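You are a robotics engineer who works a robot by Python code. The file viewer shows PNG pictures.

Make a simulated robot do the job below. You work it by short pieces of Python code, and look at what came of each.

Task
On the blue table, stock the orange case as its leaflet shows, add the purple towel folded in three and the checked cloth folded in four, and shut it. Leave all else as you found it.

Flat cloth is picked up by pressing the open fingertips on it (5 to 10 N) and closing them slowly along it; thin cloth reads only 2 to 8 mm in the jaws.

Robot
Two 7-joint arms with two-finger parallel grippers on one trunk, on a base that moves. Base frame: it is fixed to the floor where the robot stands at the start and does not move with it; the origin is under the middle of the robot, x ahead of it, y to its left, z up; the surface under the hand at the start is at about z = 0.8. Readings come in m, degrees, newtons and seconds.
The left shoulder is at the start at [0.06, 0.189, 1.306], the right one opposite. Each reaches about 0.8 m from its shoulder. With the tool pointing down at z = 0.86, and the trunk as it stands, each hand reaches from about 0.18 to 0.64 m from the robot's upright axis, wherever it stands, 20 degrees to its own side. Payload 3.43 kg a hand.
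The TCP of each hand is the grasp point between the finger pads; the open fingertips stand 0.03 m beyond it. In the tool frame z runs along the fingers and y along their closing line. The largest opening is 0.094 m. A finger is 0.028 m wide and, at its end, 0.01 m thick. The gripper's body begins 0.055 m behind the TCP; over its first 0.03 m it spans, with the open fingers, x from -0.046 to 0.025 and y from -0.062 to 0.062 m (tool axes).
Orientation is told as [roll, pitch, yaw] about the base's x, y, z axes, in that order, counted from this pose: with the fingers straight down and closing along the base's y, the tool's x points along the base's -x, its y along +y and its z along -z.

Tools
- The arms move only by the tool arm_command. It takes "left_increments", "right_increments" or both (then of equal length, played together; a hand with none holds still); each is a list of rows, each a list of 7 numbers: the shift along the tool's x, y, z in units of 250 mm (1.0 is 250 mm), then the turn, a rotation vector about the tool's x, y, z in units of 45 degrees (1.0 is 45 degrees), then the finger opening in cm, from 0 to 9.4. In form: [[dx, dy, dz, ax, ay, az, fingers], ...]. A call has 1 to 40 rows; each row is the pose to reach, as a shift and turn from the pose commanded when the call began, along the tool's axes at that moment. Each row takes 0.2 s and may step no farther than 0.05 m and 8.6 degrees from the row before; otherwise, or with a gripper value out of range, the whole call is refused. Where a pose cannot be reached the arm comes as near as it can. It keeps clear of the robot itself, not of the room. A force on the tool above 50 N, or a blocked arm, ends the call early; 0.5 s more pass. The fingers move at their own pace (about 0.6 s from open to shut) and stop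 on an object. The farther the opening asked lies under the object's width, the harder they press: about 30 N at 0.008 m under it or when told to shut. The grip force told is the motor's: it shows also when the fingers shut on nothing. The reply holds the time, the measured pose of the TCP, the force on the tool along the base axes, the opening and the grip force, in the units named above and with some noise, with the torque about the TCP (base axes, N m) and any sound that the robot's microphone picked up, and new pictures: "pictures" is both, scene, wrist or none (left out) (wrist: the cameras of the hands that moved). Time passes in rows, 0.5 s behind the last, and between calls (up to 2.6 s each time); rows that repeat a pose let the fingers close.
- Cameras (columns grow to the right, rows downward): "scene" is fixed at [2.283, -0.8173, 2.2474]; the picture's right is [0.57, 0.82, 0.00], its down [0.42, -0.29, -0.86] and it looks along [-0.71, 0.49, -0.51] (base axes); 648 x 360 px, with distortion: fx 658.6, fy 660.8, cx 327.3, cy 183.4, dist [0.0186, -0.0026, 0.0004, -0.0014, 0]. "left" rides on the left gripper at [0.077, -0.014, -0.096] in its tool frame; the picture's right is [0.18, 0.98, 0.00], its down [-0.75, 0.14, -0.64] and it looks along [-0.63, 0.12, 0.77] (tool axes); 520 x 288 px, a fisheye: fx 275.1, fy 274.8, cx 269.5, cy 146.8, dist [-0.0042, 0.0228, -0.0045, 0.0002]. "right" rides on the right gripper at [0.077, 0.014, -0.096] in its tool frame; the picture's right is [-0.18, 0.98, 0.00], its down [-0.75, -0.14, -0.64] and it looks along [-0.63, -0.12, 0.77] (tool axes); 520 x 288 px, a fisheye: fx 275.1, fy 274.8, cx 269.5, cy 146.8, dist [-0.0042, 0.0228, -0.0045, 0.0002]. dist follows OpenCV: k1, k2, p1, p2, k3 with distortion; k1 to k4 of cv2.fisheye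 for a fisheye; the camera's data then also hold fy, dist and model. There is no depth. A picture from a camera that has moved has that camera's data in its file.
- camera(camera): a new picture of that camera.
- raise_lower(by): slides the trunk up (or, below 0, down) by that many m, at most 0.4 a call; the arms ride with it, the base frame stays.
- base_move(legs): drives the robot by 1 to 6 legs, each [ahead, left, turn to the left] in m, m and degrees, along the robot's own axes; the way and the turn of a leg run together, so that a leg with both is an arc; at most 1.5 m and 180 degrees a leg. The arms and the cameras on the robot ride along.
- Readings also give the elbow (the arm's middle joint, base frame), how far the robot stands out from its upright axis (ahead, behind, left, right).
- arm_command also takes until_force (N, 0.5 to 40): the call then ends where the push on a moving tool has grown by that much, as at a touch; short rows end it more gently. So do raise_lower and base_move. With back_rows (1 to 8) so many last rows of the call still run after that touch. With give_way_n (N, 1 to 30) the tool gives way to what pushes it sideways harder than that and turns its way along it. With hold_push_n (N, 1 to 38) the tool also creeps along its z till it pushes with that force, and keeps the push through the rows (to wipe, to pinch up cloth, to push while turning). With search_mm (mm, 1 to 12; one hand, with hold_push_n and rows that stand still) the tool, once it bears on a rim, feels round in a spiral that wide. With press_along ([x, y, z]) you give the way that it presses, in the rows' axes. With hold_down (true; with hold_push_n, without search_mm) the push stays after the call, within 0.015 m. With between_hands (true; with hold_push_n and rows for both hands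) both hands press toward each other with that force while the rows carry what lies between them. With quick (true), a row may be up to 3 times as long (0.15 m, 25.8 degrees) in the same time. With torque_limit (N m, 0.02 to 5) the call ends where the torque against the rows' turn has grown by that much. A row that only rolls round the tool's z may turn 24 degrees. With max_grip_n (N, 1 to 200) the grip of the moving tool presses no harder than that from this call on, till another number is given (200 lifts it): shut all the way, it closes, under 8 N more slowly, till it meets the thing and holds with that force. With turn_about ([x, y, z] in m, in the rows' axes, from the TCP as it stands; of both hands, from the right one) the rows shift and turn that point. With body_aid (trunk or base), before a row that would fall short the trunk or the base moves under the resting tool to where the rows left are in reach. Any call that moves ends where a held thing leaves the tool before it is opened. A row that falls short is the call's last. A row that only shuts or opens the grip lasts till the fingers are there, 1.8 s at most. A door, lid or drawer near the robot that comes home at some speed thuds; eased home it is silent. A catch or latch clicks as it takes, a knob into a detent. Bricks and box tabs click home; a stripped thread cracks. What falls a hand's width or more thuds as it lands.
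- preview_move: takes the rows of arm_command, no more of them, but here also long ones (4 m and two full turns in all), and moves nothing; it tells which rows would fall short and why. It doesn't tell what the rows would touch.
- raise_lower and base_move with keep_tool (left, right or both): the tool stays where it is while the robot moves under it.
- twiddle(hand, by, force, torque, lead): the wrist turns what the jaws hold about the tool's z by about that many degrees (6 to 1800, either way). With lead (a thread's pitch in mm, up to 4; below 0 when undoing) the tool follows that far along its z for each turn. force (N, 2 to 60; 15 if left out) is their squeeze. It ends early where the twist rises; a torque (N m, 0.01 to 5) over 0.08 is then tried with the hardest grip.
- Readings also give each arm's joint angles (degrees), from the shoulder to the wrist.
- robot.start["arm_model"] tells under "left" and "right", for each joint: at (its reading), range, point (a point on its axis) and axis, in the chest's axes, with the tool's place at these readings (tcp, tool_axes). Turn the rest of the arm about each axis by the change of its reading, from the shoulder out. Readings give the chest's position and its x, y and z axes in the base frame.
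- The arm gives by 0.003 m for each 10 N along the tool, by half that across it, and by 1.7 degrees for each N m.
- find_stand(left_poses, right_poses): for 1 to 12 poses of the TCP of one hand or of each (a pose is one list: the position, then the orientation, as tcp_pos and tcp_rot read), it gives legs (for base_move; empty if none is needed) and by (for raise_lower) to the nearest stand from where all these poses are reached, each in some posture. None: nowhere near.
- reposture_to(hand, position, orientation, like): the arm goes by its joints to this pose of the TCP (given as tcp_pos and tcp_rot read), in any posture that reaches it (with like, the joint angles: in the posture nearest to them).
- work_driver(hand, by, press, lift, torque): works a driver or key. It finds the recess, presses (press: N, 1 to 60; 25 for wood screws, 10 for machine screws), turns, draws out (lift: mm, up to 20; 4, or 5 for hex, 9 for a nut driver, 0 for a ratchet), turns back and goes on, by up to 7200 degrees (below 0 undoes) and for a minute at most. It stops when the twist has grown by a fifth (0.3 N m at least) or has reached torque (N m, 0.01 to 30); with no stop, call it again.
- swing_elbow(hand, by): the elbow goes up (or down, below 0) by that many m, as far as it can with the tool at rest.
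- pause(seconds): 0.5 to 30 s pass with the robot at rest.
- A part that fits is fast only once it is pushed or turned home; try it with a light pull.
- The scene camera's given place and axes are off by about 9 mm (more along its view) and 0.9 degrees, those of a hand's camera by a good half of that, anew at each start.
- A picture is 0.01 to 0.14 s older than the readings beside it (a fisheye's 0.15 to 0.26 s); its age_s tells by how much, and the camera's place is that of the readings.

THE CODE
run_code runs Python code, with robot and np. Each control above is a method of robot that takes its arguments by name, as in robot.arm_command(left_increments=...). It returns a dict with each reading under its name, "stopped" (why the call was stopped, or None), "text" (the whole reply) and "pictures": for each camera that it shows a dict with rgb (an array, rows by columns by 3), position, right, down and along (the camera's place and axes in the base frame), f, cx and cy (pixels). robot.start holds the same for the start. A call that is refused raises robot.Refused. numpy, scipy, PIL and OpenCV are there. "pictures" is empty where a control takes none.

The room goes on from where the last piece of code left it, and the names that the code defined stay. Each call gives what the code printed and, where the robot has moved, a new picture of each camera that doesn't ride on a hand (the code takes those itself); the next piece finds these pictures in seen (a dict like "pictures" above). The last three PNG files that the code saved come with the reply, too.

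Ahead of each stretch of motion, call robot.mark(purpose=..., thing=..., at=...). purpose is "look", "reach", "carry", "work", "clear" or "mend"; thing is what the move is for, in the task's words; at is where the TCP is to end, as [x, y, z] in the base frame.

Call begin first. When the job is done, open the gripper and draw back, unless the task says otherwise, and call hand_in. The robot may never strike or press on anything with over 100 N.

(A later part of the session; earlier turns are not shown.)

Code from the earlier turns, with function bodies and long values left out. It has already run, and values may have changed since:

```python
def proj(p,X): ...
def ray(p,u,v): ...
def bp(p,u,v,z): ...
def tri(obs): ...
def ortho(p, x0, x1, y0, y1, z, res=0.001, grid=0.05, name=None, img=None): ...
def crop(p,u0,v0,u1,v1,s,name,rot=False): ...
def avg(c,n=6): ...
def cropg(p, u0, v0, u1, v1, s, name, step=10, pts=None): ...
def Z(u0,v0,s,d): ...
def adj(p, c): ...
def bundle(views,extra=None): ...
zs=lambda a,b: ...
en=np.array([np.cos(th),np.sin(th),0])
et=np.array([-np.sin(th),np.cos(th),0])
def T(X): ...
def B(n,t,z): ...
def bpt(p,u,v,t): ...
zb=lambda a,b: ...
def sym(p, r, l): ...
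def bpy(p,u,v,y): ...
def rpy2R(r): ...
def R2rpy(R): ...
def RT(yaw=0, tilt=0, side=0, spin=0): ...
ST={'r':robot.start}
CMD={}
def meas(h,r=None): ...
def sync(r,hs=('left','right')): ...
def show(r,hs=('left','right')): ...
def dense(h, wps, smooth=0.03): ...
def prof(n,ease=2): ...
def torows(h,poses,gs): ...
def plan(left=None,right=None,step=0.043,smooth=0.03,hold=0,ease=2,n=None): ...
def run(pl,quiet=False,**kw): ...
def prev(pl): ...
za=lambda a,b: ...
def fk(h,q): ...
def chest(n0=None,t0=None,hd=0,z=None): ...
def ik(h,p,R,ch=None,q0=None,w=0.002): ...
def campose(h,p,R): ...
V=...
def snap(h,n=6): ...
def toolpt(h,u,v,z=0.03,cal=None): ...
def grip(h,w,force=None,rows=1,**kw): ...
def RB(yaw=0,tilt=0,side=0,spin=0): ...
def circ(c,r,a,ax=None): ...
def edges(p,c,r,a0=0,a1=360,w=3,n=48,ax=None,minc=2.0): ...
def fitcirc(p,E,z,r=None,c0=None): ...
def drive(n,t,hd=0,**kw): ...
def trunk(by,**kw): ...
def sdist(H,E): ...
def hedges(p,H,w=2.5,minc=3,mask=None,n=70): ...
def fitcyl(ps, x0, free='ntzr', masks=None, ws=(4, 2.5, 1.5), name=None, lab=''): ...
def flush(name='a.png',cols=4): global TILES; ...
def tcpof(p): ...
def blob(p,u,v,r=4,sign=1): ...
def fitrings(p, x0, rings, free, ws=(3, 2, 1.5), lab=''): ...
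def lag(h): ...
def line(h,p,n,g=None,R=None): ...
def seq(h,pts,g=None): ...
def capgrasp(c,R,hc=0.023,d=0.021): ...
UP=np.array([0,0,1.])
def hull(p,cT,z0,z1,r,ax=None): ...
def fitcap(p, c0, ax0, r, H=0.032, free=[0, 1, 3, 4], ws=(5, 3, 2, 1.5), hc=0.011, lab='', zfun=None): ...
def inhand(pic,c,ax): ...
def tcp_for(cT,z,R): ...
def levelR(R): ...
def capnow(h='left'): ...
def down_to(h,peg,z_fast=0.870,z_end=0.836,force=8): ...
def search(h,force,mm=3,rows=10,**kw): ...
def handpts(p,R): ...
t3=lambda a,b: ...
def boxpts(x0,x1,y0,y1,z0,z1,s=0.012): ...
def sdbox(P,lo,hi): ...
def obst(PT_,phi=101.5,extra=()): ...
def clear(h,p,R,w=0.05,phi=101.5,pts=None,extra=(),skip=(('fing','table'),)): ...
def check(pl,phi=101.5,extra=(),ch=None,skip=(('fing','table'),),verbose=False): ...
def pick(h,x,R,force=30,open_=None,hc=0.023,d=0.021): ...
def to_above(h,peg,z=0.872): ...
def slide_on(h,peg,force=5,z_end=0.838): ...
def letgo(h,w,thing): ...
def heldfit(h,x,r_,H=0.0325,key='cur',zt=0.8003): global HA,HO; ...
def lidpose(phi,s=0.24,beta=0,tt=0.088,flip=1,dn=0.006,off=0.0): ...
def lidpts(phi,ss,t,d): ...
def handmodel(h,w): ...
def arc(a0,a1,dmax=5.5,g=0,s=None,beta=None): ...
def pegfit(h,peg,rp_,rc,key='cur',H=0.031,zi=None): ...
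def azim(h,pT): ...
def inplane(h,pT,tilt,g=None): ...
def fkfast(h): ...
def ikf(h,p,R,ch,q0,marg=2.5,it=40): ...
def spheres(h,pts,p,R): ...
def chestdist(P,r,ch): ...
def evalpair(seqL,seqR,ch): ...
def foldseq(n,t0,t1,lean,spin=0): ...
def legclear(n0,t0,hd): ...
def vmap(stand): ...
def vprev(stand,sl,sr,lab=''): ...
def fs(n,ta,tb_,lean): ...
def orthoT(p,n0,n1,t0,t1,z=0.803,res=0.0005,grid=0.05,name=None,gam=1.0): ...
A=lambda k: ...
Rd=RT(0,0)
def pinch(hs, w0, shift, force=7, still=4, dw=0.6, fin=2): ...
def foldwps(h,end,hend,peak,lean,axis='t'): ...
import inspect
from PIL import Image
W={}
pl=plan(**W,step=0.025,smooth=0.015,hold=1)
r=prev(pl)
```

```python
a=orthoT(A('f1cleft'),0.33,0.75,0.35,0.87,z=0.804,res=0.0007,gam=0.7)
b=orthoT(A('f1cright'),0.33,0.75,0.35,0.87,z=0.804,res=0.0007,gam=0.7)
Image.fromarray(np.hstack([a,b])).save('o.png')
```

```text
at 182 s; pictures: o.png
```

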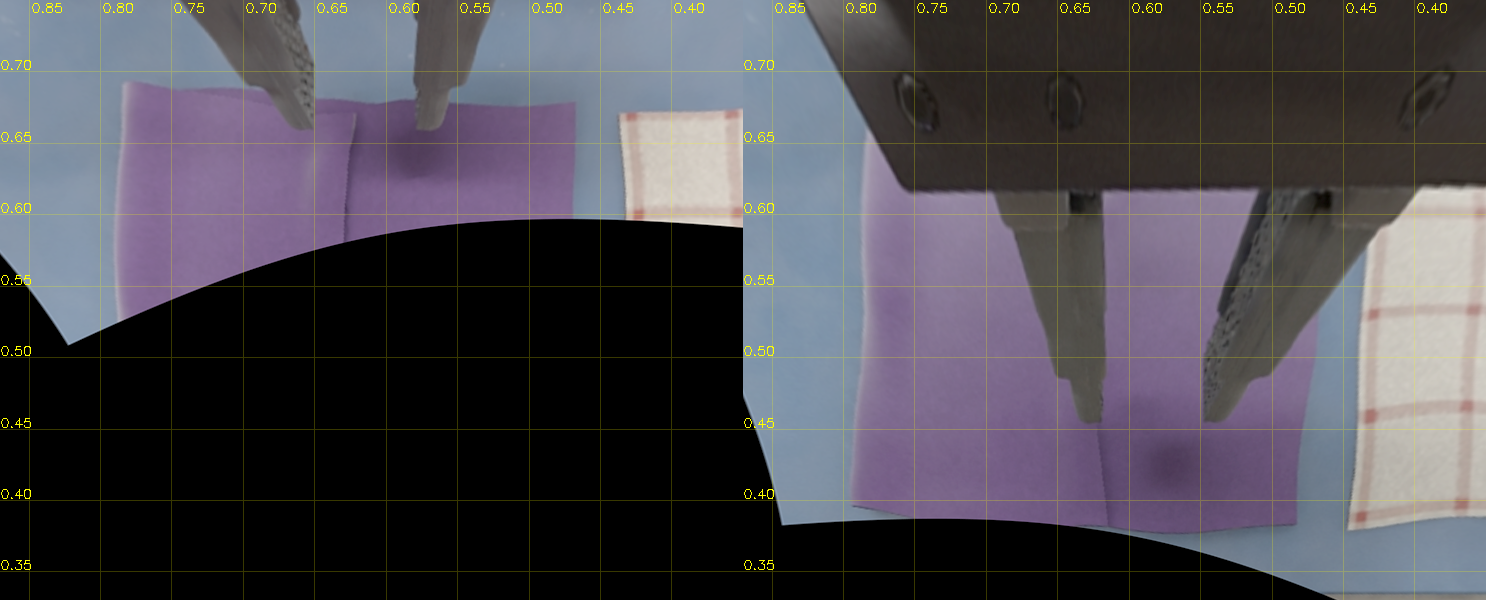

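```python
def fs2(n,ta,tb_,lean):
    s=foldseq(n,ta,tb_,lean)
    R=RT(0,0,-np.sign(tb_-ta)*lean*0.7)
    return [(s[0][0]+0.085*UP,s[0][1])]+s+[(s[-1][0]+B(0,np.sign(tb_-ta)*0.04,0.0),s[-1][1]),(s[-1][0]+B(0,np.sign(tb_-ta)*0.06,0.07),Rd)]
for st in [(0.1175,0.545,0),(0.1175,0.58,0),(0.13,0.6,-10),(0.11,0.63,-10)]:
  for lean in (15,8):
    vprev(st,fs2(0.632,0.505,0.712,lean),fs2(0.42,0.52,0.70,lean),f'lean{lean}')
```

```text
lean15 (0.1175, 0.545, 0) right hand would fall short: row 1, 2, 3, 4, 5, 6, 7, 8 (row 1: the arm would meet the other arm; short by 0.008 m and 0.0 degrees; the last pose is in reach with the trunk moved by 0.15 m; with body_aid the robot looks for a place from which the rows are in reach)
lean8 (0.1175, 0.545, 0) right hand would fall short: row 1, 2, 3, 4, 5, 6, 7, 8 (row 1: the arm would meet the other arm; short by 0.008 m and 0.0 degrees; the last pose is in reach with the trunk moved by 0.15 m; with body_aid the robot looks for a place from which the rows are in reach)
lean15 (0.1175, 0.58, 0) right hand would fall short: row 5, 6, 7, 8 (row 5: the arm would meet the other arm; short by 0.023 m and 2.0 degrees; the last pose is in reach with the trunk moved by 0.15 m; with body_aid the robot looks for a place from which the rows are in reach)
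lean8 (0.1175, 0.58, 0) right hand would fall short: row 4, 5, 6, 7, 8 (row 4: the arm would meet the other arm; short by 0.021 m and 1.0 degrees; the last pose is in reach with the trunk moved by 0.15 m; with body_aid the robot looks for a place from which the rows are in reach)
lean15 (0.13, 0.6, -10) right hand would fall short: row 7, 8 (row 7: joint 3, 5 at its end (1 is at the shoulder); short by 0.022 m and 1.0 degrees; the last pose is in reach with the trunk moved by 0.15 m; with body_aid the robot looks for a place from which the rows are in reach)
lean8 (0.13, 0.6, -10) right hand would fall short: row 4, 5, 6, 7, 8 (row 4: joint 5 at its end (1 is at the shoulder); short by 0.015 m and 0.0 degrees; the last pose is in reach with the trunk moved by 0.15 m; with body_aid the robot looks for a place from which the rows are in reach)
lean15 (0.11, 0.63, -10) right hand would fall short: row 8 (row 8: joint 3, 5 at its end (1 is at the shoulder); short by 0.073 m and 16.0 degrees; the last pose is in reach with the trunk moved by 0.15 m; with body_aid the robot looks for a place from which the rows are in reach)
lean8 (0.11, 0.63, -10) right hand would fall short: row 7, 8 (row 7: joint 5 at its end (1 is at the shoulder); short by 0.04 m and 0.0 degrees; the last pose is in reach with the trunk moved by 0.15 m; with body_aid the robot looks for a place from which the rows are in reach)
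at 182 s; pictures: scene
```

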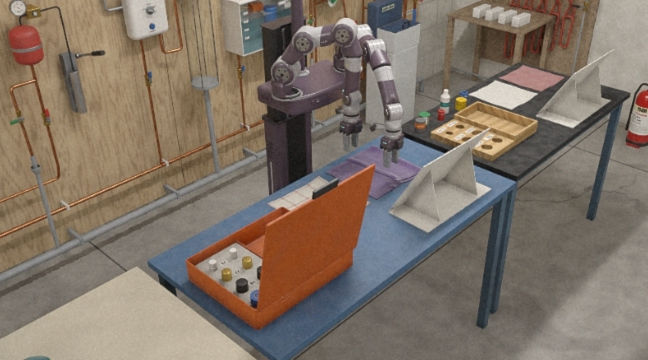

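```python
for st in [(0.09,0.68,-20),(0.10,0.65,-20),(0.11,0.66,-25),(0.11,0.70,-30),(0.1175,0.647,-20),(0.13,0.70,-30)]:
  for lean in (15,):
    vprev(st,fs2(0.632,0.505,0.712,lean),fs2(0.42,0.52,0.70,lean),f'lean{lean}')
print(ST['r']['stands out'])
```

```text
lean15 (0.09, 0.68, -20) every row is in reach
lean15 (0.1, 0.65, -20) every row is in reach
lean15 (0.11, 0.66, -25) right hand would fall short: row 8 (row 8: the arm would meet the robot's body; short by 0.008 m and 2.0 degrees; the last pose is in reach with the trunk moved by 0.15 m; with body_aid the robot looks for a place from which the rows are in reach)
lean15 (0.11, 0.7, -30) right hand would fall short: row 8 (row 8: the arm would meet the robot's body; short by 0.008 m and 2.0 degrees; no clear posture reaches the last pose from here; it does with the base -0.071 m ahead and 0.071 to the left and the trunk moved by 0.15; it does with the tool turned by [30.0, -2.0, 0.0] degrees about the base axes;
lean15 (0.1175, 0.647, -20) right hand would fall short: row 3, 8 (row 3: the arm can't take that pose from this posture; short by 0.059 m and 2.0 degrees; the last pose is in reach with the trunk moved by 0.15 m; with body_aid the robot looks for a place from which the rows are in reach)
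lean15 (0.13, 0.7, -30) right hand would fall short: row 3, 7, 8 (row 3: the arm can't take that pose from this posture; short by 0.073 m and 3.0 degrees; no clear posture reaches the last pose from here; it does with the base -0.071 m ahead and 0.071 to the left and the trunk moved by 0.15; with body_aid the robot looks for a place from which the rows
[0.56, 0.25, 0.28, 0.28]
at 182 s; pictures: scene
```

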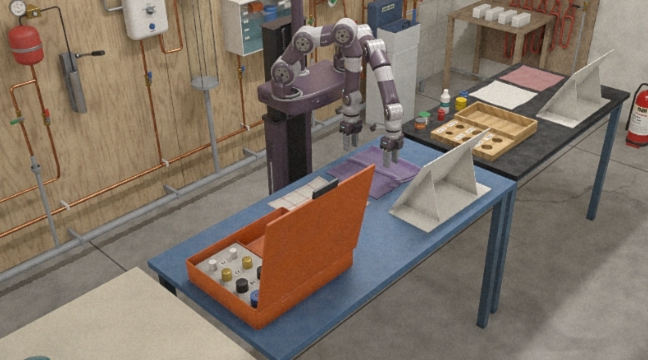

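```python
st=(0.095,0.665,-20)
print(legclear(*st),legclear(0.105,0.655,-10))
ok=vprev(st,fs2(0.632,0.505,0.712,15),fs2(0.42,0.52,0.70,15))
for yl in (90,-90):
  for yr in (90,-90):
    sl=[(B(0.632,0.7,0.92),RT(yl/2)),(B(0.64,0.70,0.92),RT(yl)),(B(0.645,0.70,0.84),RT(yl)),(B(0.63,0.70,0.99),RT(yl))]
    sr=[(B(0.42,0.7,0.92),RT(yr/2)),(B(0.42,0.70,0.92),RT(yr)),(B(0.415,0.70,0.84),RT(yr)),(B(0.43,0.70,0.99),RT(yr))]
    vprev(st,sl,sr,f'{yl} {yr}')
```

```text
0.10922204344361239 0.08742173348348156
 (0.095, 0.665, -20) every row is in reach
90 90 (0.095, 0.665, -20) every row is in reach
90 -90 (0.095, 0.665, -20) every row is in reach
-90 90 (0.095, 0.665, -20) every row is in reach
-90 -90 (0.095, 0.665, -20) every row is in reach
at 182 s; pictures: scene
```

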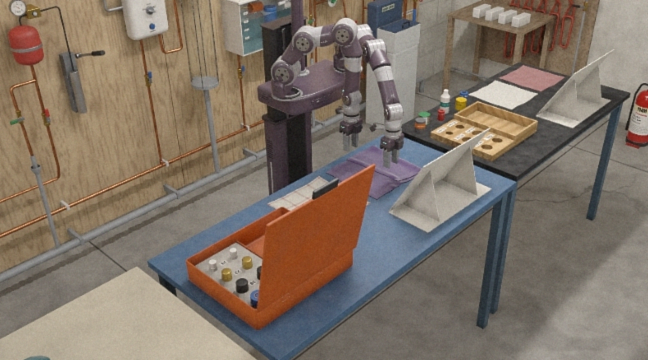

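```python
robot.mark(purpose='reach',thing='purple towel',at=list(B(0.632,0.499,0.841)))
drive(*st)
W={'left':[(B(0.632,0.499,0.872),Rd,4.0)],'right':[(B(0.425,0.511,0.875),Rd,4.0)]}
pl=plan(**W,step=0.035,hold=1)
r=prev(pl);print(r['text'][:300])
if 'every row' in r['text']:
    run(pl)
    for c in ('left','right'): V['f2a'+c]=snap(c)
    a=orthoT(A('f2aleft'),0.33,0.75,0.35,0.87,z=0.803,res=0.0007,gam=0.7)
    b=orthoT(A('f2aright'),0.33,0.75,0.35,0.87,z=0.803,res=0.0007,gam=0.7)
    Image.fromarray(np.hstack([a,b])).save('o.png')
```

```text
leg [-0.025194309009804305, 0.013641005504015933, -20.25609834923172]
t 183.8 stopped None base [-0.039, 0.6672, -9.0] chest z 1.2222
  left T [0.5613 0.4463 0.9196] rot [-0.3, 0.2, -9.1] F [-0.1, -0.4, 0.3] M [0.06, -0.01, 0.0] w 0.0413 gf 0.0 q [-27.0, 57.8, 22.5, 56.4, 0.4, 43.1, 26.3]
  right T [0.3584 0.512  0.9228] rot [-0.3, 0.3, -8.8] F [-0.5, 0.3, 0.2] M [-0.03, -0.07, 0.0] w 0.0413 gf 0.1 q [-30.0, 33.7, 27.8, 119.0, 35.6, -0.3, -5.5]
base T [0.0965 0.6613 0.    ] [0.56, 0.26, 0.28, 0.28]
7 rows: every row is in reach
every row is in reach
t 185.6 stopped None base [-0.0391, 0.6672, -9.0] chest z 1.2222
  left T [0.6318 0.4998 0.8724] rot [-0.2, 0.0, 11.8] F [0.1, -0.2, 0.2] M [0.03, 0.02, 0.0] w 0.0413 gf 0.1 q [-17.4, 69.5, 18.8, 47.2, 0.2, 44.2, 37.7]
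  right T [0.4241 0.5113 0.875 ] rot [0.4, -0.1, 11.5] F [-0.5, 0.6, 0.6] M [-0.08, -0.06, 0.0] w 0.0413 gf 0.1 q [-27.7, 64.3, -8.0, 121.4, 10.0, 1.9, -2.6]
   ["left joints allow a turn about the tool's z of: [210.0, -130.0]", "right joints allow a turn about the tool's z of: [170.0, -190.0]"]
at 186 s; pictures: scene, o.png
```

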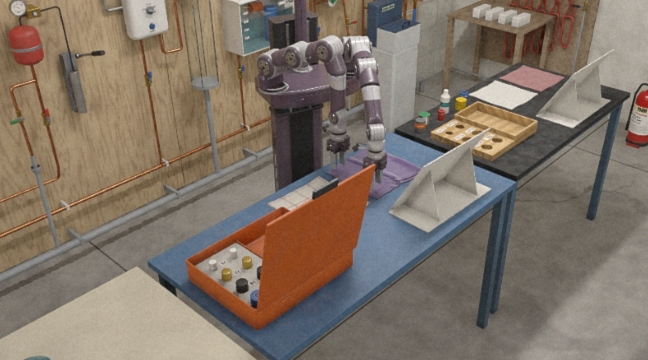

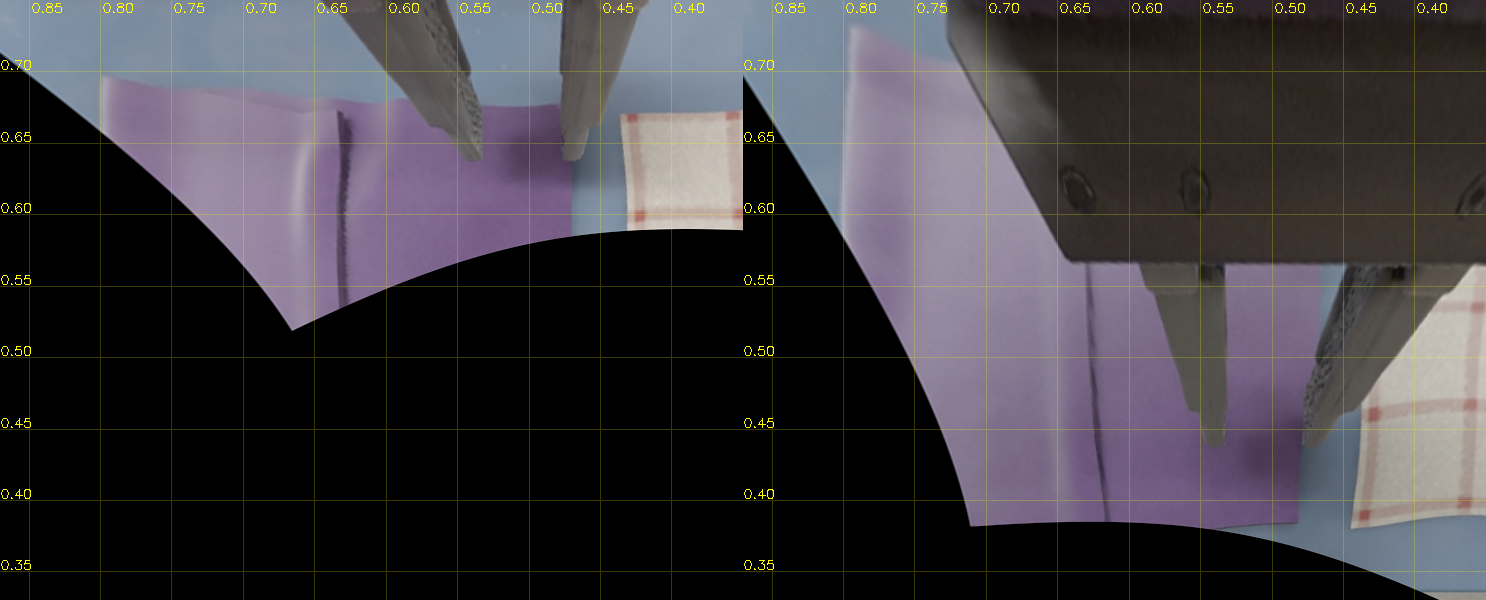

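```python
W={'left':[(B(0.634,0.499,0.8385),Rd,4.0)],'right':[(B(0.424,0.509,0.842),Rd,4.0)]}
run(plan(**W,step=0.02))
robot.mark(purpose='work',thing='purple towel',at=list(B(0.634,0.515,0.835)))
r=pinch(['left','right'],4.0,{'left':0.016*et,'right':0.016*et})
for c in ('left','right'): V['f2b'+c]=snap(c)
Image.fromarray(np.vstack([V['f2bleft']['rgb'],V['f2bright']['rgb']])).resize((780,864)).save('hands.png')
```

```text
t 186.5 stopped None base [-0.0391, 0.6672, -9.0] chest z 1.2222
  left T [0.6335 0.4997 0.8386] rot [-0.2, 0.0, 11.7] F [-0.3, -0.7, 0.3] M [0.09, -0.01, -0.01] w 0.0385 gf 0.0 q [-17.3, 76.7, 16.8, 42.1, 0.1, 44.1, 37.6]
  right T [0.4226 0.51   0.8422] rot [0.0, -0.4, 11.6] F [-0.5, 0.3, 0.3] M [-0.03, -0.07, 0.0] w 0.0413 gf 0.1 q [-27.7, 64.1, 4.1, 112.0, 6.2, -0.7, 1.3]
   ["left joints allow a turn about the tool's z of: [210.0, -130.0]", "right joints allow a turn about the tool's z of: [310.0, -170.0]"]
t 187.2 stopped None base [-0.0391, 0.6672, -9.0] chest z 1.2222
  left T [0.6341 0.4995 0.8368] rot [-0.2, 0.1, 11.7] F [0.2, -0.1, 2.4] M [0.08, 0.01, -0.01] w 0.0403 gf 0.0 q [-17.3, 77.3, 16.5, 41.6, 0.2, 44.3, 37.5]
  right T [0.4227 0.5098 0.8425] rot [0.0, -0.4, 11.6] F [-0.7, 0.2, 0.1] M [-0.02, -0.09, 0.0] w 0.0413 gf 0.1 q [-27.7, 64.0, 4.1, 112.0, 6.2, -0.6, 1.3]
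   ["right hand out of reach, approached as far as the arm can: row 1 (row 1: the arm can't take that pose from this posture; short by 0.0 m and 0.0 degrees)", "left joints allow a turn about the tool's z of: [210.0, -130.0]", "right joints allow a turn about the tool's z of: [0.0, 0.0]"]
at 187 s; pictures: scene, hands.png
```

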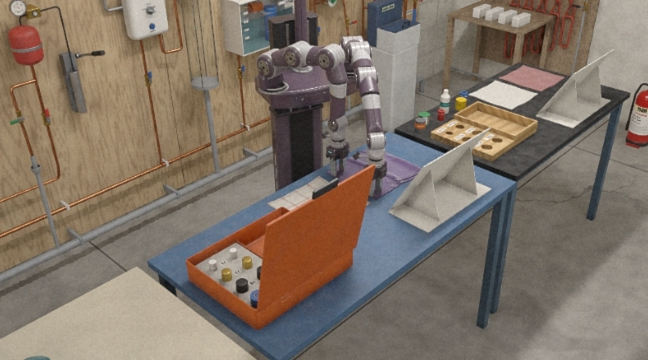

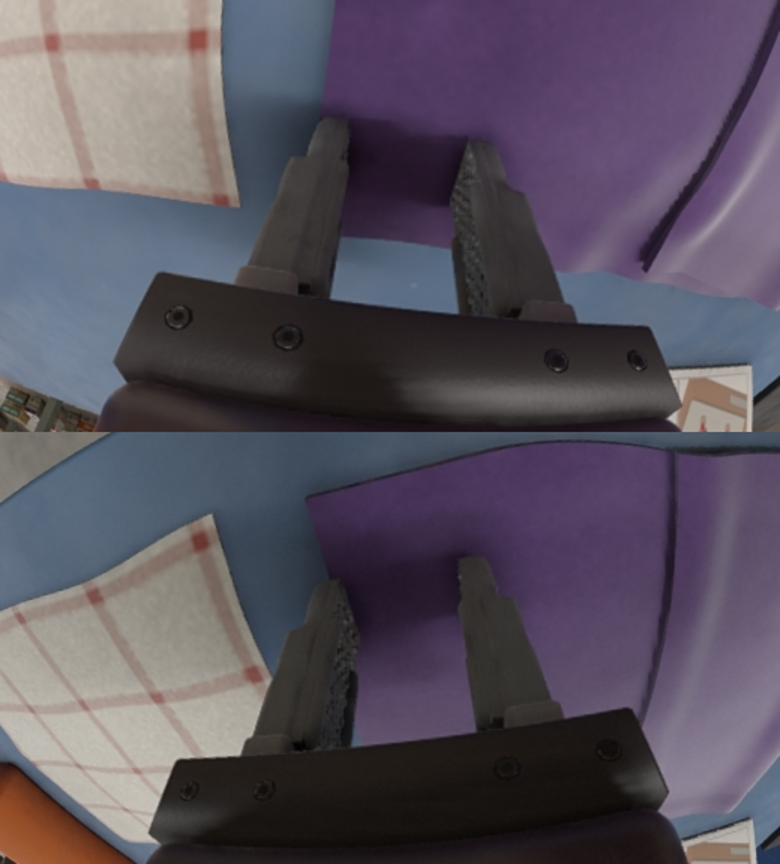

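```python
def pinchpl(poses,w0,shift,still=4,dw=0.6,fin=2):
    ws=[w0]*still+[w for w in np.arange(w0-dw,0.9,-dw)]+[0]*fin;pl={}
    for h,(p,R) in poses.items():
        pl[h]=([(p+shift[h]*min(1,(w0-w)/(w0-0.4)),R) for w in ws],ws)
    return pl
for tilt,dn in ((0,0),(-3,0),(-5,0),(0,0.008),(-3,0.004),(4,0)):
  for z in (0.8425,0.838,0.835):
    pl=pinchpl({'left':CMD['left'],'right':(B(0.424+dn,0.509,z),RT(0,tilt))},4.0,{'left':0.016*et,'right':0.016*et})
    print(tilt,dn,z,prev(pl)['text'][:170].replace('\n',' | '))
print(ST['r']['text'])
```

```text
11 rows: every row is in reach
0 0 0.8425 every row is in reach
11 rows: right hand would fall short: row 1 (row 1: the arm can't take that pose from this posture; short by 0.005 m and 1.0 degrees; another posture of the arm reaches the last pose; with body_aid the robot looks for a place from which the rows are in reach)
0 0 0.838 right hand would fall short: row 1 (row 1: the arm can't take that pose from this posture; short by 0.005 m and 1.0 degrees; another posture of the arm reaches the last p
11 rows: right hand would fall short: row 1 (row 1: the arm can't take that pose from this posture; short by 0.008 m and 1.0 degrees; another posture of the arm reaches the last pose; with body_aid the robot looks for a place from which the rows are in reach)
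0 0 0.835 right hand would fall short: row 1 (row 1: the arm can't take that pose from this posture; short by 0.008 m and 1.0 degrees; another posture of the arm reaches the last p
11 rows: every row is in reach
-3 0 0.8425 every row is in reach
11 rows: every row is in reach
-3 0 0.838 every row is in reach
11 rows: every row is in reach
-3 0 0.835 every row is in reach
11 rows: every row is in reach
-5 0 0.8425 every row is in reach
11 rows: every row is in reach
-5 0 0.838 every row is in reach
11 rows: every row is in reach
-5 0 0.835 every row is in reach
11 rows: every row is in reach
0 0.008 0.8425 every row is in reach
11 rows: right hand would fall short: row 1 (row 1: the arm can't take that pose from this posture; short by 0.01 m and 1.0 degrees; another posture of the arm reaches the last pose; with body_aid the robot looks for a place from which the rows are in reach)
0 0.008 0.838 right hand would fall short: row 1 (row 1: the arm can't take that pose from this posture; short by 0.01 m and 1.0 degrees; another posture of the arm reaches the last po
11 rows: every row is in reach
0 0.008 0.835 every row is in reach
11 rows: every row is in reach
-3 0.004 0.8425 every row is in reach
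11 rows: every row is in reach
-3 0.004 0.838 every row is in reach
11 rows: every row is in reach
-3 0.004 0.835 every row is in reach
11 rows: every row is in reach
4 0 0.8425 every row is in reach
11 rows: every row is in reach
4 0 0.838 every row is in reach
11 rows: every row is in reach
4 0 0.835 every row is in reach
t: 187.2
left_tcp_pos: [0.5202, 0.6172, 0.8368]
left_tcp_rot: [-0.2, 0.1, 11.7]
left_contact_force: [0.2, -0.1, 2.4]
left_torque: [0.08, 0.01, -0.01]
left_grip_width: 0.0403
left_grasp_force: 0.0
left_joint angles: [-17.3, 77.3, 16.5, 41.6, 0.2, 44.3, 37.5]
left_elbow: [0.3251, 0.7121, 1.2119]
right_tcp_pos: [0.3111, 0.5846, 0.8425]
right_tcp_rot: [0.0, -0.4, 11.6]
right_contact_force: [-0.7, 0.2, 0.1]
right_torque: [-0.02, -0.09, 0.0]
right_grip_width: 0.0413
right_grasp_force: 0.1
right_joint angles: [-27.7, 64.0, 4.1, 112.0, 6.2, -0.6, 1.3]
right_elbow: [0.2749, 0.573, 1.319]
right hand out of reach, approached as far as the arm can: row 1 (row 1: the arm can't take that pose from this posture; short by 0.0 m and 0.0 degrees)
left joints allow a turn about the tool's z of: [210.0, -130.0]
right joints allow a turn about the tool's z of: [0.0, 0.0]
trunk travel left (down, up): [-0.794, 0.196]
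robot x, y, heading: [-0.0391, 0.6672, -9.0]
stands out: [0.61, 0.26, 0.27, 0.28]
chest position: [-0.0396, 0.6701, 1.2222]
chest axes: [[0.9885, -0.151, -0.0021], [0.151, 0.9885, -0.0002], [0.0021, -0.0002, 1.0]]
at 187 s; pictures: scene
```

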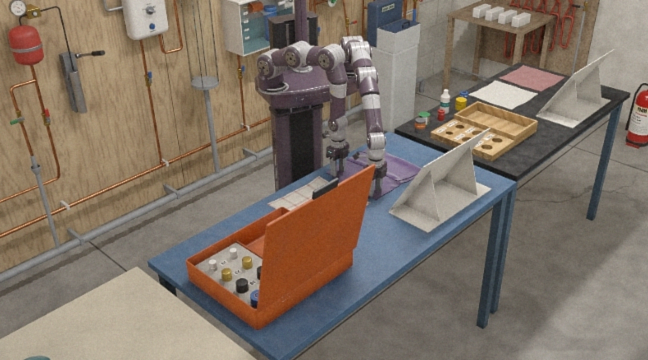

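```python
robot.mark(purpose='mend',thing='purple towel',at=list(B(0.428,0.509,0.841)))
run({'right':([(B(0.428,0.509,0.8412),RT(0,-3.5))],[4.0])})
robot.mark(purpose='work',thing='purple towel',at=list(B(0.634,0.515,0.835)))
r=pinch(['left','right'],4.0,{'left':0.016*et,'right':0.016*et})
for c in ('left','right'): V['f2b'+c]=snap(c)
Image.fromarray(np.vstack([V['f2bleft']['rgb'],V['f2bright']['rgb']])).resize((780,864)).save('hands.png')
```

```text
t 188.1 stopped None base [-0.0391, 0.6672, -9.0] chest z 1.2222
  right T [0.4286 0.5086 0.8408] rot [-0.6, 3.4, 11.5] F [-0.7, 0.3, 0.1] M [-0.03, -0.1, 0.0] w 0.0395 gf 0.0 q [-27.5, 66.2, 1.6, 108.6, -1.5, 6.9, 8.7]
   ["right joints allow a turn about the tool's z of: [160.0, -180.0]"]
t 190.7 stopped None base [-0.0391, 0.6672, -9.0] chest z 1.2218
  left T [0.6338 0.5143 0.8358] rot [-0.2, -0.4, 11.6] F [0.4, -1.6, 6.3] M [0.08, -0.06, -0.01] w 0.0044 gf 30.2 q [-16.0, 74.5, 19.0, 44.7, -0.2, 41.3, 36.5]
  right T [0.4279 0.5239 0.8376] rot [-0.8, 2.9, 11.6] F [-0.3, -1.7, 7.4] M [-0.07, -0.19, 0.01] w 0.0047 gf 18.5 q [-30.1, 66.7, 1.9, 107.8, -3.4, 6.6, 13.1]
   ["left joints allow a turn about the tool's z of: [200.0, -130.0]", "right joints allow a turn about the tool's z of: [160.0, -180.0]"]
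at 191 s; pictures: scene, hands.png
```

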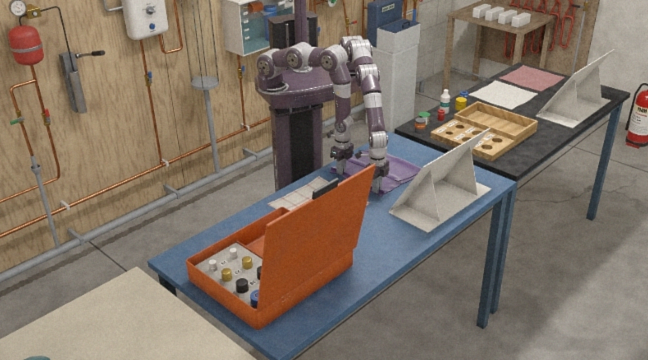

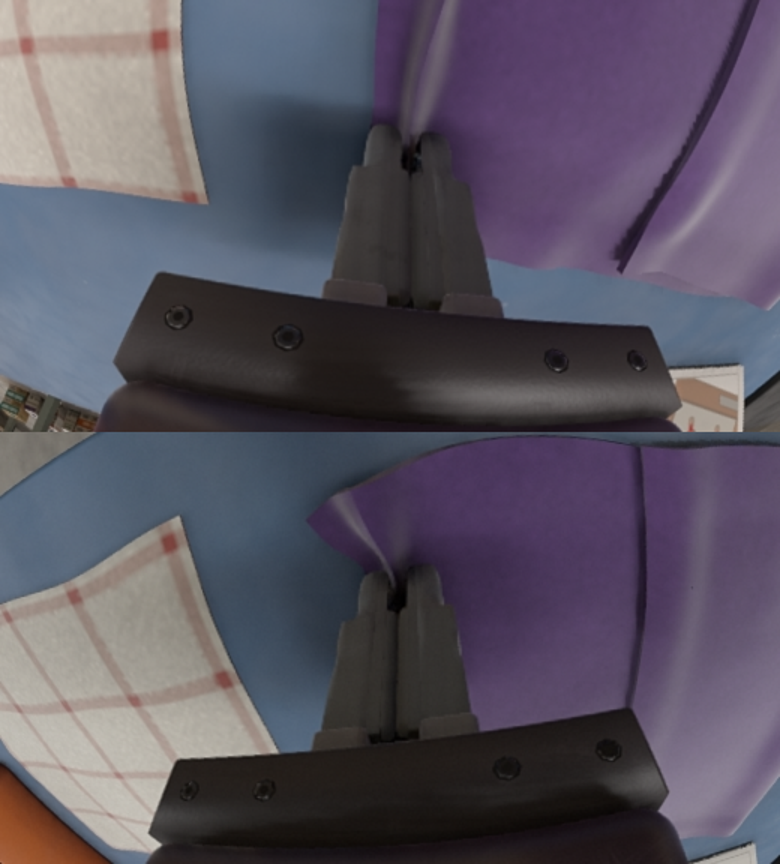

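```python
W={'left':foldwps('left',(0.636,0.716),0.018,0.076,15),'right':foldwps('right',(0.430,0.707),0.018,0.07,15)}
pl=plan(**W,step=0.028,hold=1)
r=prev(pl);print(r['text'][:300])
if 'every row' in r['text']:
    robot.mark(purpose='work',thing='purple towel',at=list(W['left'][-1][0]))
    run(pl)
    for c in ('left','right'): V['f2c'+c]=snap(c)
    Image.fromarray(np.vstack([V['f2cleft']['rgb'],V['f2cright']['rgb']])).resize((780,864)).save('hands.png')
    a=orthoT(A('f2cleft'),0.33,0.75,0.45,0.87,z=0.808,res=0.0007,gam=0.7)
    b=orthoT(A('f2cright'),0.33,0.75,0.45,0.87,z=0.808,res=0.0007,gam=0.7)
    Image.fromarray(np.hstack([a,b])).save('o.png')
```

```text
13 rows: every row is in reach
every row is in reach
t 193.7 stopped None base [-0.0391, 0.6672, -9.0] chest z 1.222
  left T [0.6357 0.7269 0.8505] rot [-15.0, 0.1, 11.8] F [0.3, -1.3, 1.9] M [0.09, 0.02, 0.0] w 0.0044 gf 29.9 q [14.6, 49.7, 42.9, 63.3, 34.8, 26.7, -25.7]
  right T [0.4316 0.7181 0.852 ] rot [-15.8, 3.4, 11.0] F [0.3, 0.5, 2.1] M [-0.08, 0.01, 0.0] w 0.0047 gf 18.6 q [-60.9, 76.7, -4.6, 80.8, -14.8, 41.0, 53.2]
   ["left joints allow a turn about the tool's z of: [150.0, -210.0]", "right joints allow a turn about the tool's z of: [120.0, -220.0]"]
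at 194 s; pictures: scene, hands.png, o.png
```

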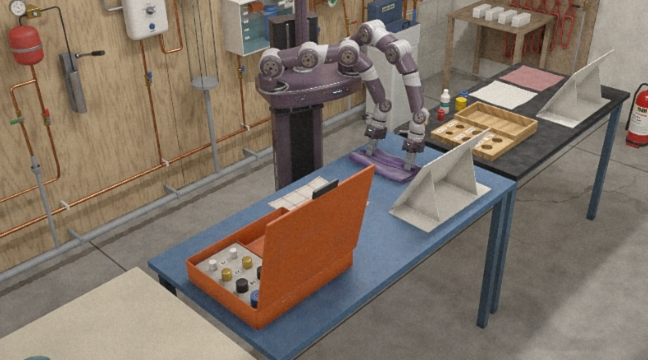

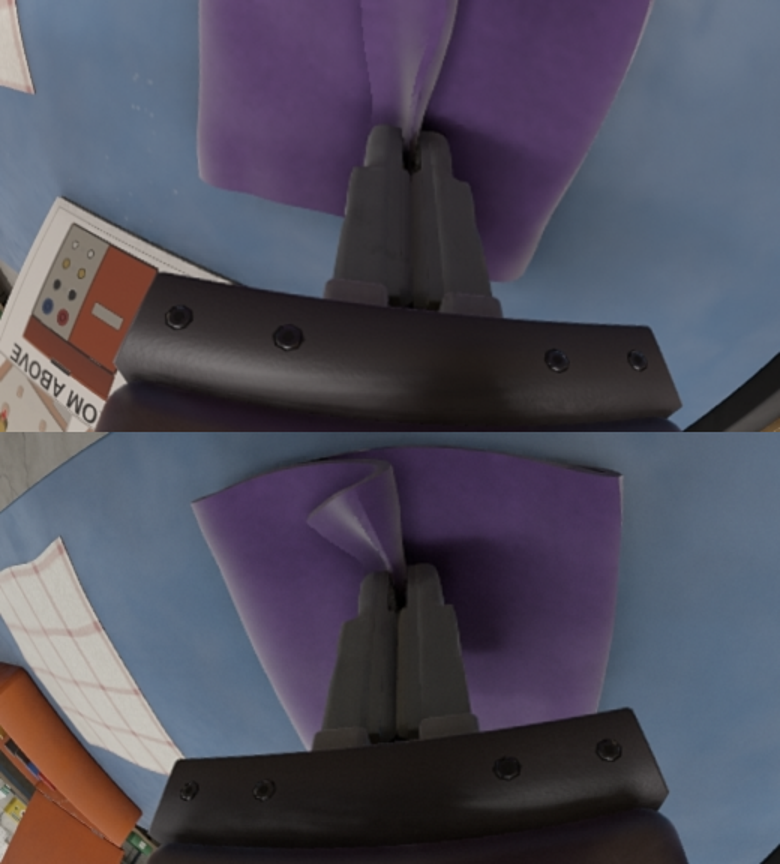

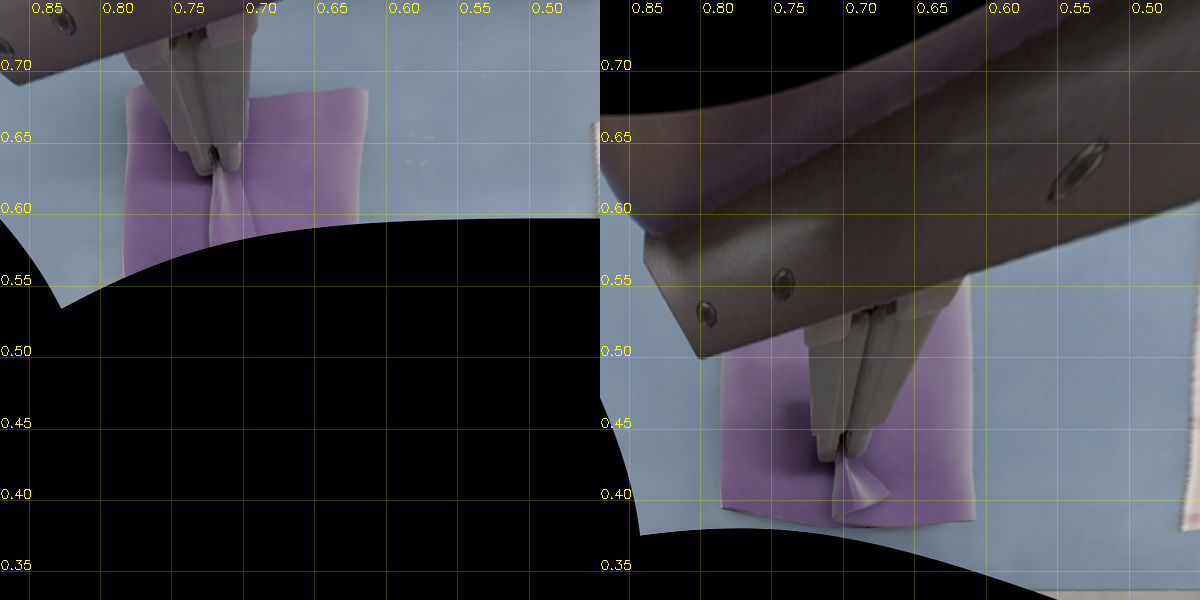

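```python
RL,RR=RT(-90),RT(90)
W={}
for h,(nn,Rf,sg) in {'left':(0.637,RL,-1),'right':(0.428,RR,1)}.items():
    p,R=CMD[h];s=T(p)
    W[h]=[(p+0.035*et,R,4.5),(p+0.056*et+0.012*UP,RT(0,0,-10),4.5),(B(nn,s[1]+0.05,0.91),RT(sg*15),4.7),(B(nn,0.735,0.915),RT(sg*55),5.0),(B(nn,0.70,0.895),Rf,5.0)]
pl=plan(**W,step=0.035,smooth=0.015,hold=1)
for h in pl: pl[h]=([CMD[h]]*3+pl[h][0],[4.5]*3+pl[h][1])
r=prev(pl);print(r['text'][:400])
print([np.round(T(p),3) for p,R in pl['left'][0]])
sl=[(B(0.637,0.75,0.91),RT(-30)),(B(0.637,0.70,0.895),RL),(B(0.637,0.70,0.84),RL),(B(0.6185,0.70,0.84),RL),(B(0.6185,0.70,0.99),RL),(B(0.6185,0.59,0.99),RL),(B(0.6185,0.59,0.85),RL)]
sr=[(B(0.428,0.75,0.91),RT(30)),(B(0.428,0.70,0.895),RR),(B(0.428,0.70,0.84),RR),(B(0.4465,0.70,0.84),RR),(B(0.4465,0.70,0.99),RR),(B(0.4465,0.59,0.99),RR),(B(0.4465,0.59,0.85),RR)]
vprev((0.0965,0.6613,-20.64),sl,sr)
```

```text
24 rows: every row is in reach
every row is in reach
[array([0.636, 0.725, 0.853]), array([0.636, 0.725, 0.853]), array([0.636, 0.725, 0.853]), array([0.636, 0.736, 0.853]), array([0.636, 0.758, 0.854]), array([0.636, 0.779, 0.866]), array([0.636, 0.779, 0.88 ]), array([0.637, 0.777, 0.895]), array([0.637, 0.775, 0.908]), array([0.637, 0.769, 0.911]), array([0.637, 0.764, 0.911]), array([0.637, 0.758, 0.912]), array([0.637, 0.752, 0.913]), array([0.637, 0.746, 0.914]), array([0.637, 0.74 , 0.914]), array([0.637, 0.735, 0.915]), array([0.637, 0.729, 0.912]), array([0.637, 0.723, 0.908]), array([0.637, 0.717, 0.905]), array([0.637, 0.712, 0.902]), array([0.637, 0.706, 0.898]), array([0.637, 0.702, 0.896]), array([0.637, 0.7  , 0.895]), array([0.637, 0.7  , 0.895])]
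 (0.0965, 0.6613, -20.64) every row is in reach
at 194 s; pictures: scene
```

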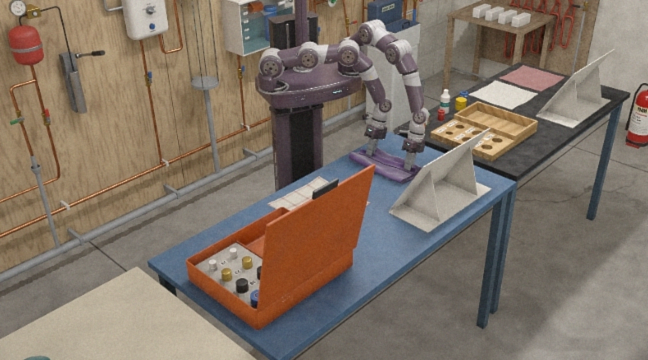

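```python
def cut(pl,a,b): return {h:(v[0][a:b],v[1][a:b]) for h,v in pl.items()}
pl=plan(**W,step=0.04,smooth=0.012,hold=1)
pl0={h:([CMD[h]]*3,[4.5]*3) for h in pl}
for h in pl: pl[h]=(pl0[h][0]+pl[h][0],pl0[h][1]+pl[h][1])
print([np.round(T(p),3) for p,R in pl['left'][0]][2:9])
r=prev(pl);print(r['text'][:100])
if 'every row' in r['text']:
    robot.mark(purpose='reach',thing='purple towel',at=list(W['left'][-1][0]))
    run(pl)
    for c in ('scene','left','right'): V['f2d'+c]=snap(c)
    Image.fromarray(np.vstack([V['f2dleft']['rgb'],V['f2dright']['rgb']])).resize((780,864)).save('hands.png')
    a=orthoT(A('f2dleft'),0.33,0.75,0.55,0.87,z=0.81,res=0.0007,gam=0.7)
    b=orthoT(A('f2dright'),0.33,0.75,0.55,0.87,z=0.81,res=0.0007,gam=0.7)
    c=orthoT(A('f2dscene'),0.33,0.75,0.55,0.87,z=0.81,res=0.0007)
    Image.fromarray(np.hstack([a,b,c])).save('o.png')
```

```text
[array([0.636, 0.725, 0.853]), array([0.636, 0.738, 0.853]), array([0.636, 0.762, 0.854]), array([0.636, 0.78 , 0.869]), array([0.636, 0.778, 0.885]), array([0.637, 0.776, 0.902]), array([0.637, 0.772, 0.91 ])]
22 rows: every row is in reach
every row is in reach
t 199.4 stopped None base [-0.0391, 0.6672, -9.0] chest z 1.222
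  left T [0.6364 0.7007 0.8925] rot [-0.6, 0.1, -78.3] F [0.0, -0.5, 0.4] M [0.06, 0.02, 0.0] w 0.0481 gf 0.1 q [4.2, 46.4, 35.8, 69.0, 0.0, 29.3, -73.8]
  right T [0.4277 0.701  0.8931] rot [0.8, 0.0, 101.5] F [-0.4, 0.5, 0.7] M [-0.06, -0.06, 0.0] w 0.0484 gf 0.0 q [-54.5, 60.0, 2.6, 98.4, 1.1, 19.5, -56.7]
   ["left joints allow a turn about the tool's z of: [90.0, -240.0]", "right joints allow a turn about the tool's z of: [230.0, -110.0]"]
at 199 s; pictures: scene, hands.png, o.png
```

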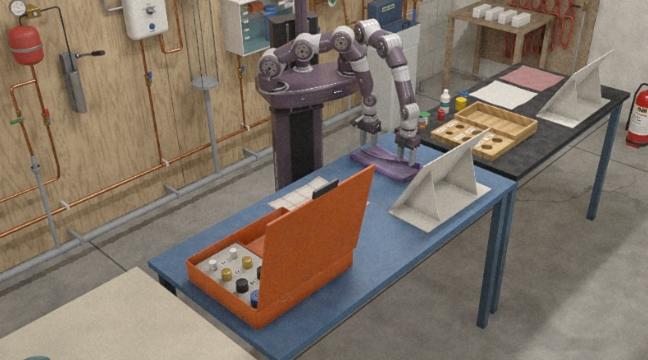

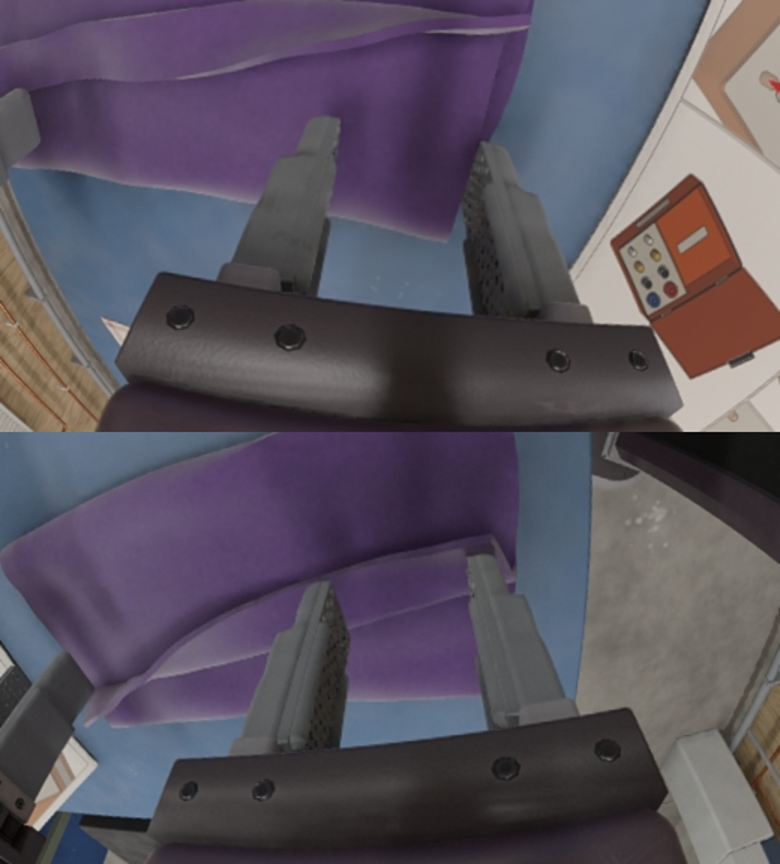

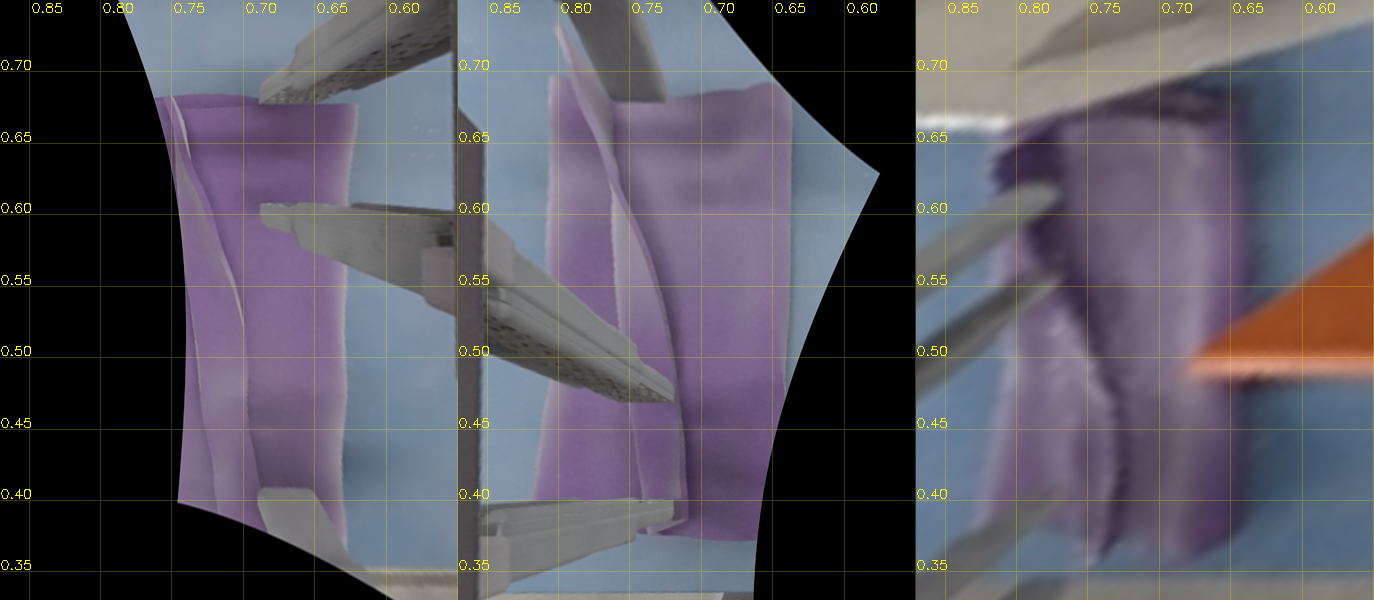

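```python
for c in ('left','right'): V['f2e'+c]=snap(c,10)
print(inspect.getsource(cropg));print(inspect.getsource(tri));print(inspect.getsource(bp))
def bright(p,g=0.6):
    q=dict(p);q['rgb']=(255*(p['rgb']/255.)**g).astype(np.uint8);return q
cropg(bright(V['f2eleft']),0,0,400,180,3.5,'a.png')
cropg(bright(V['f2eright']),0,0,400,220,3.5,'b.png')
cropg(V['f2dscene'],335,130,435,195,12,'c.png')
```

```text
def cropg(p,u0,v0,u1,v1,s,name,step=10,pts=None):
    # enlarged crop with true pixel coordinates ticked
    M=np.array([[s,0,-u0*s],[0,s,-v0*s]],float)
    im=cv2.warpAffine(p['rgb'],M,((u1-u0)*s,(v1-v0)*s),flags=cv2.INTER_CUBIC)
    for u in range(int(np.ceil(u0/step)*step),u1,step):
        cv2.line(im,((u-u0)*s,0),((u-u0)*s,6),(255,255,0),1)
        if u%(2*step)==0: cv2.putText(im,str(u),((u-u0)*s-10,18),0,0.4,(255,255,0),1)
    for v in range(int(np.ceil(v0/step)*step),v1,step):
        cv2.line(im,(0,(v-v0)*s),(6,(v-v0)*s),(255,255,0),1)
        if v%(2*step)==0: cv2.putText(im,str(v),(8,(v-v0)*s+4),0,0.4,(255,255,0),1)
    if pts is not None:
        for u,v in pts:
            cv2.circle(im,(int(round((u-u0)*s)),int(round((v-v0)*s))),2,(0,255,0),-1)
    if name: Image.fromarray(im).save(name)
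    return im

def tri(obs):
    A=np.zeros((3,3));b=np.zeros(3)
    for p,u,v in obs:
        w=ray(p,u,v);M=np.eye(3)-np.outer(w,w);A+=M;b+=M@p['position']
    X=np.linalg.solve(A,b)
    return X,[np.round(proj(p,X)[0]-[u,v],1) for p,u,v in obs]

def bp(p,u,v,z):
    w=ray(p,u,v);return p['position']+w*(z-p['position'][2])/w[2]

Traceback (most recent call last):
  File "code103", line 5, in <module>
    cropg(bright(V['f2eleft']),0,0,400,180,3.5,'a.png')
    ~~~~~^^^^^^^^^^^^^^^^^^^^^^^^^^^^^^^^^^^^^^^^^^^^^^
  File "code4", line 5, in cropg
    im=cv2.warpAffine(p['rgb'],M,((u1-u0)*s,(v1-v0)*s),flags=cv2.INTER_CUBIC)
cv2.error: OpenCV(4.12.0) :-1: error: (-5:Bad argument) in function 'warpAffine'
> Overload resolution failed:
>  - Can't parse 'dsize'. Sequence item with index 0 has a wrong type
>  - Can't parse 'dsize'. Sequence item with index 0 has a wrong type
at 199 s; pictures: none, as the robot has not moved
```

```python
cropg(bright(V['f2eleft']),0,0,400,180,4,'a.png')
cropg(bright(V['f2eright']),0,0,400,220,4,'b.png')
cropg(V['f2dscene'],335,130,435,195,12,'c.png');
```

```text
at 199 s; pictures: a.png, b.png, c.png
```

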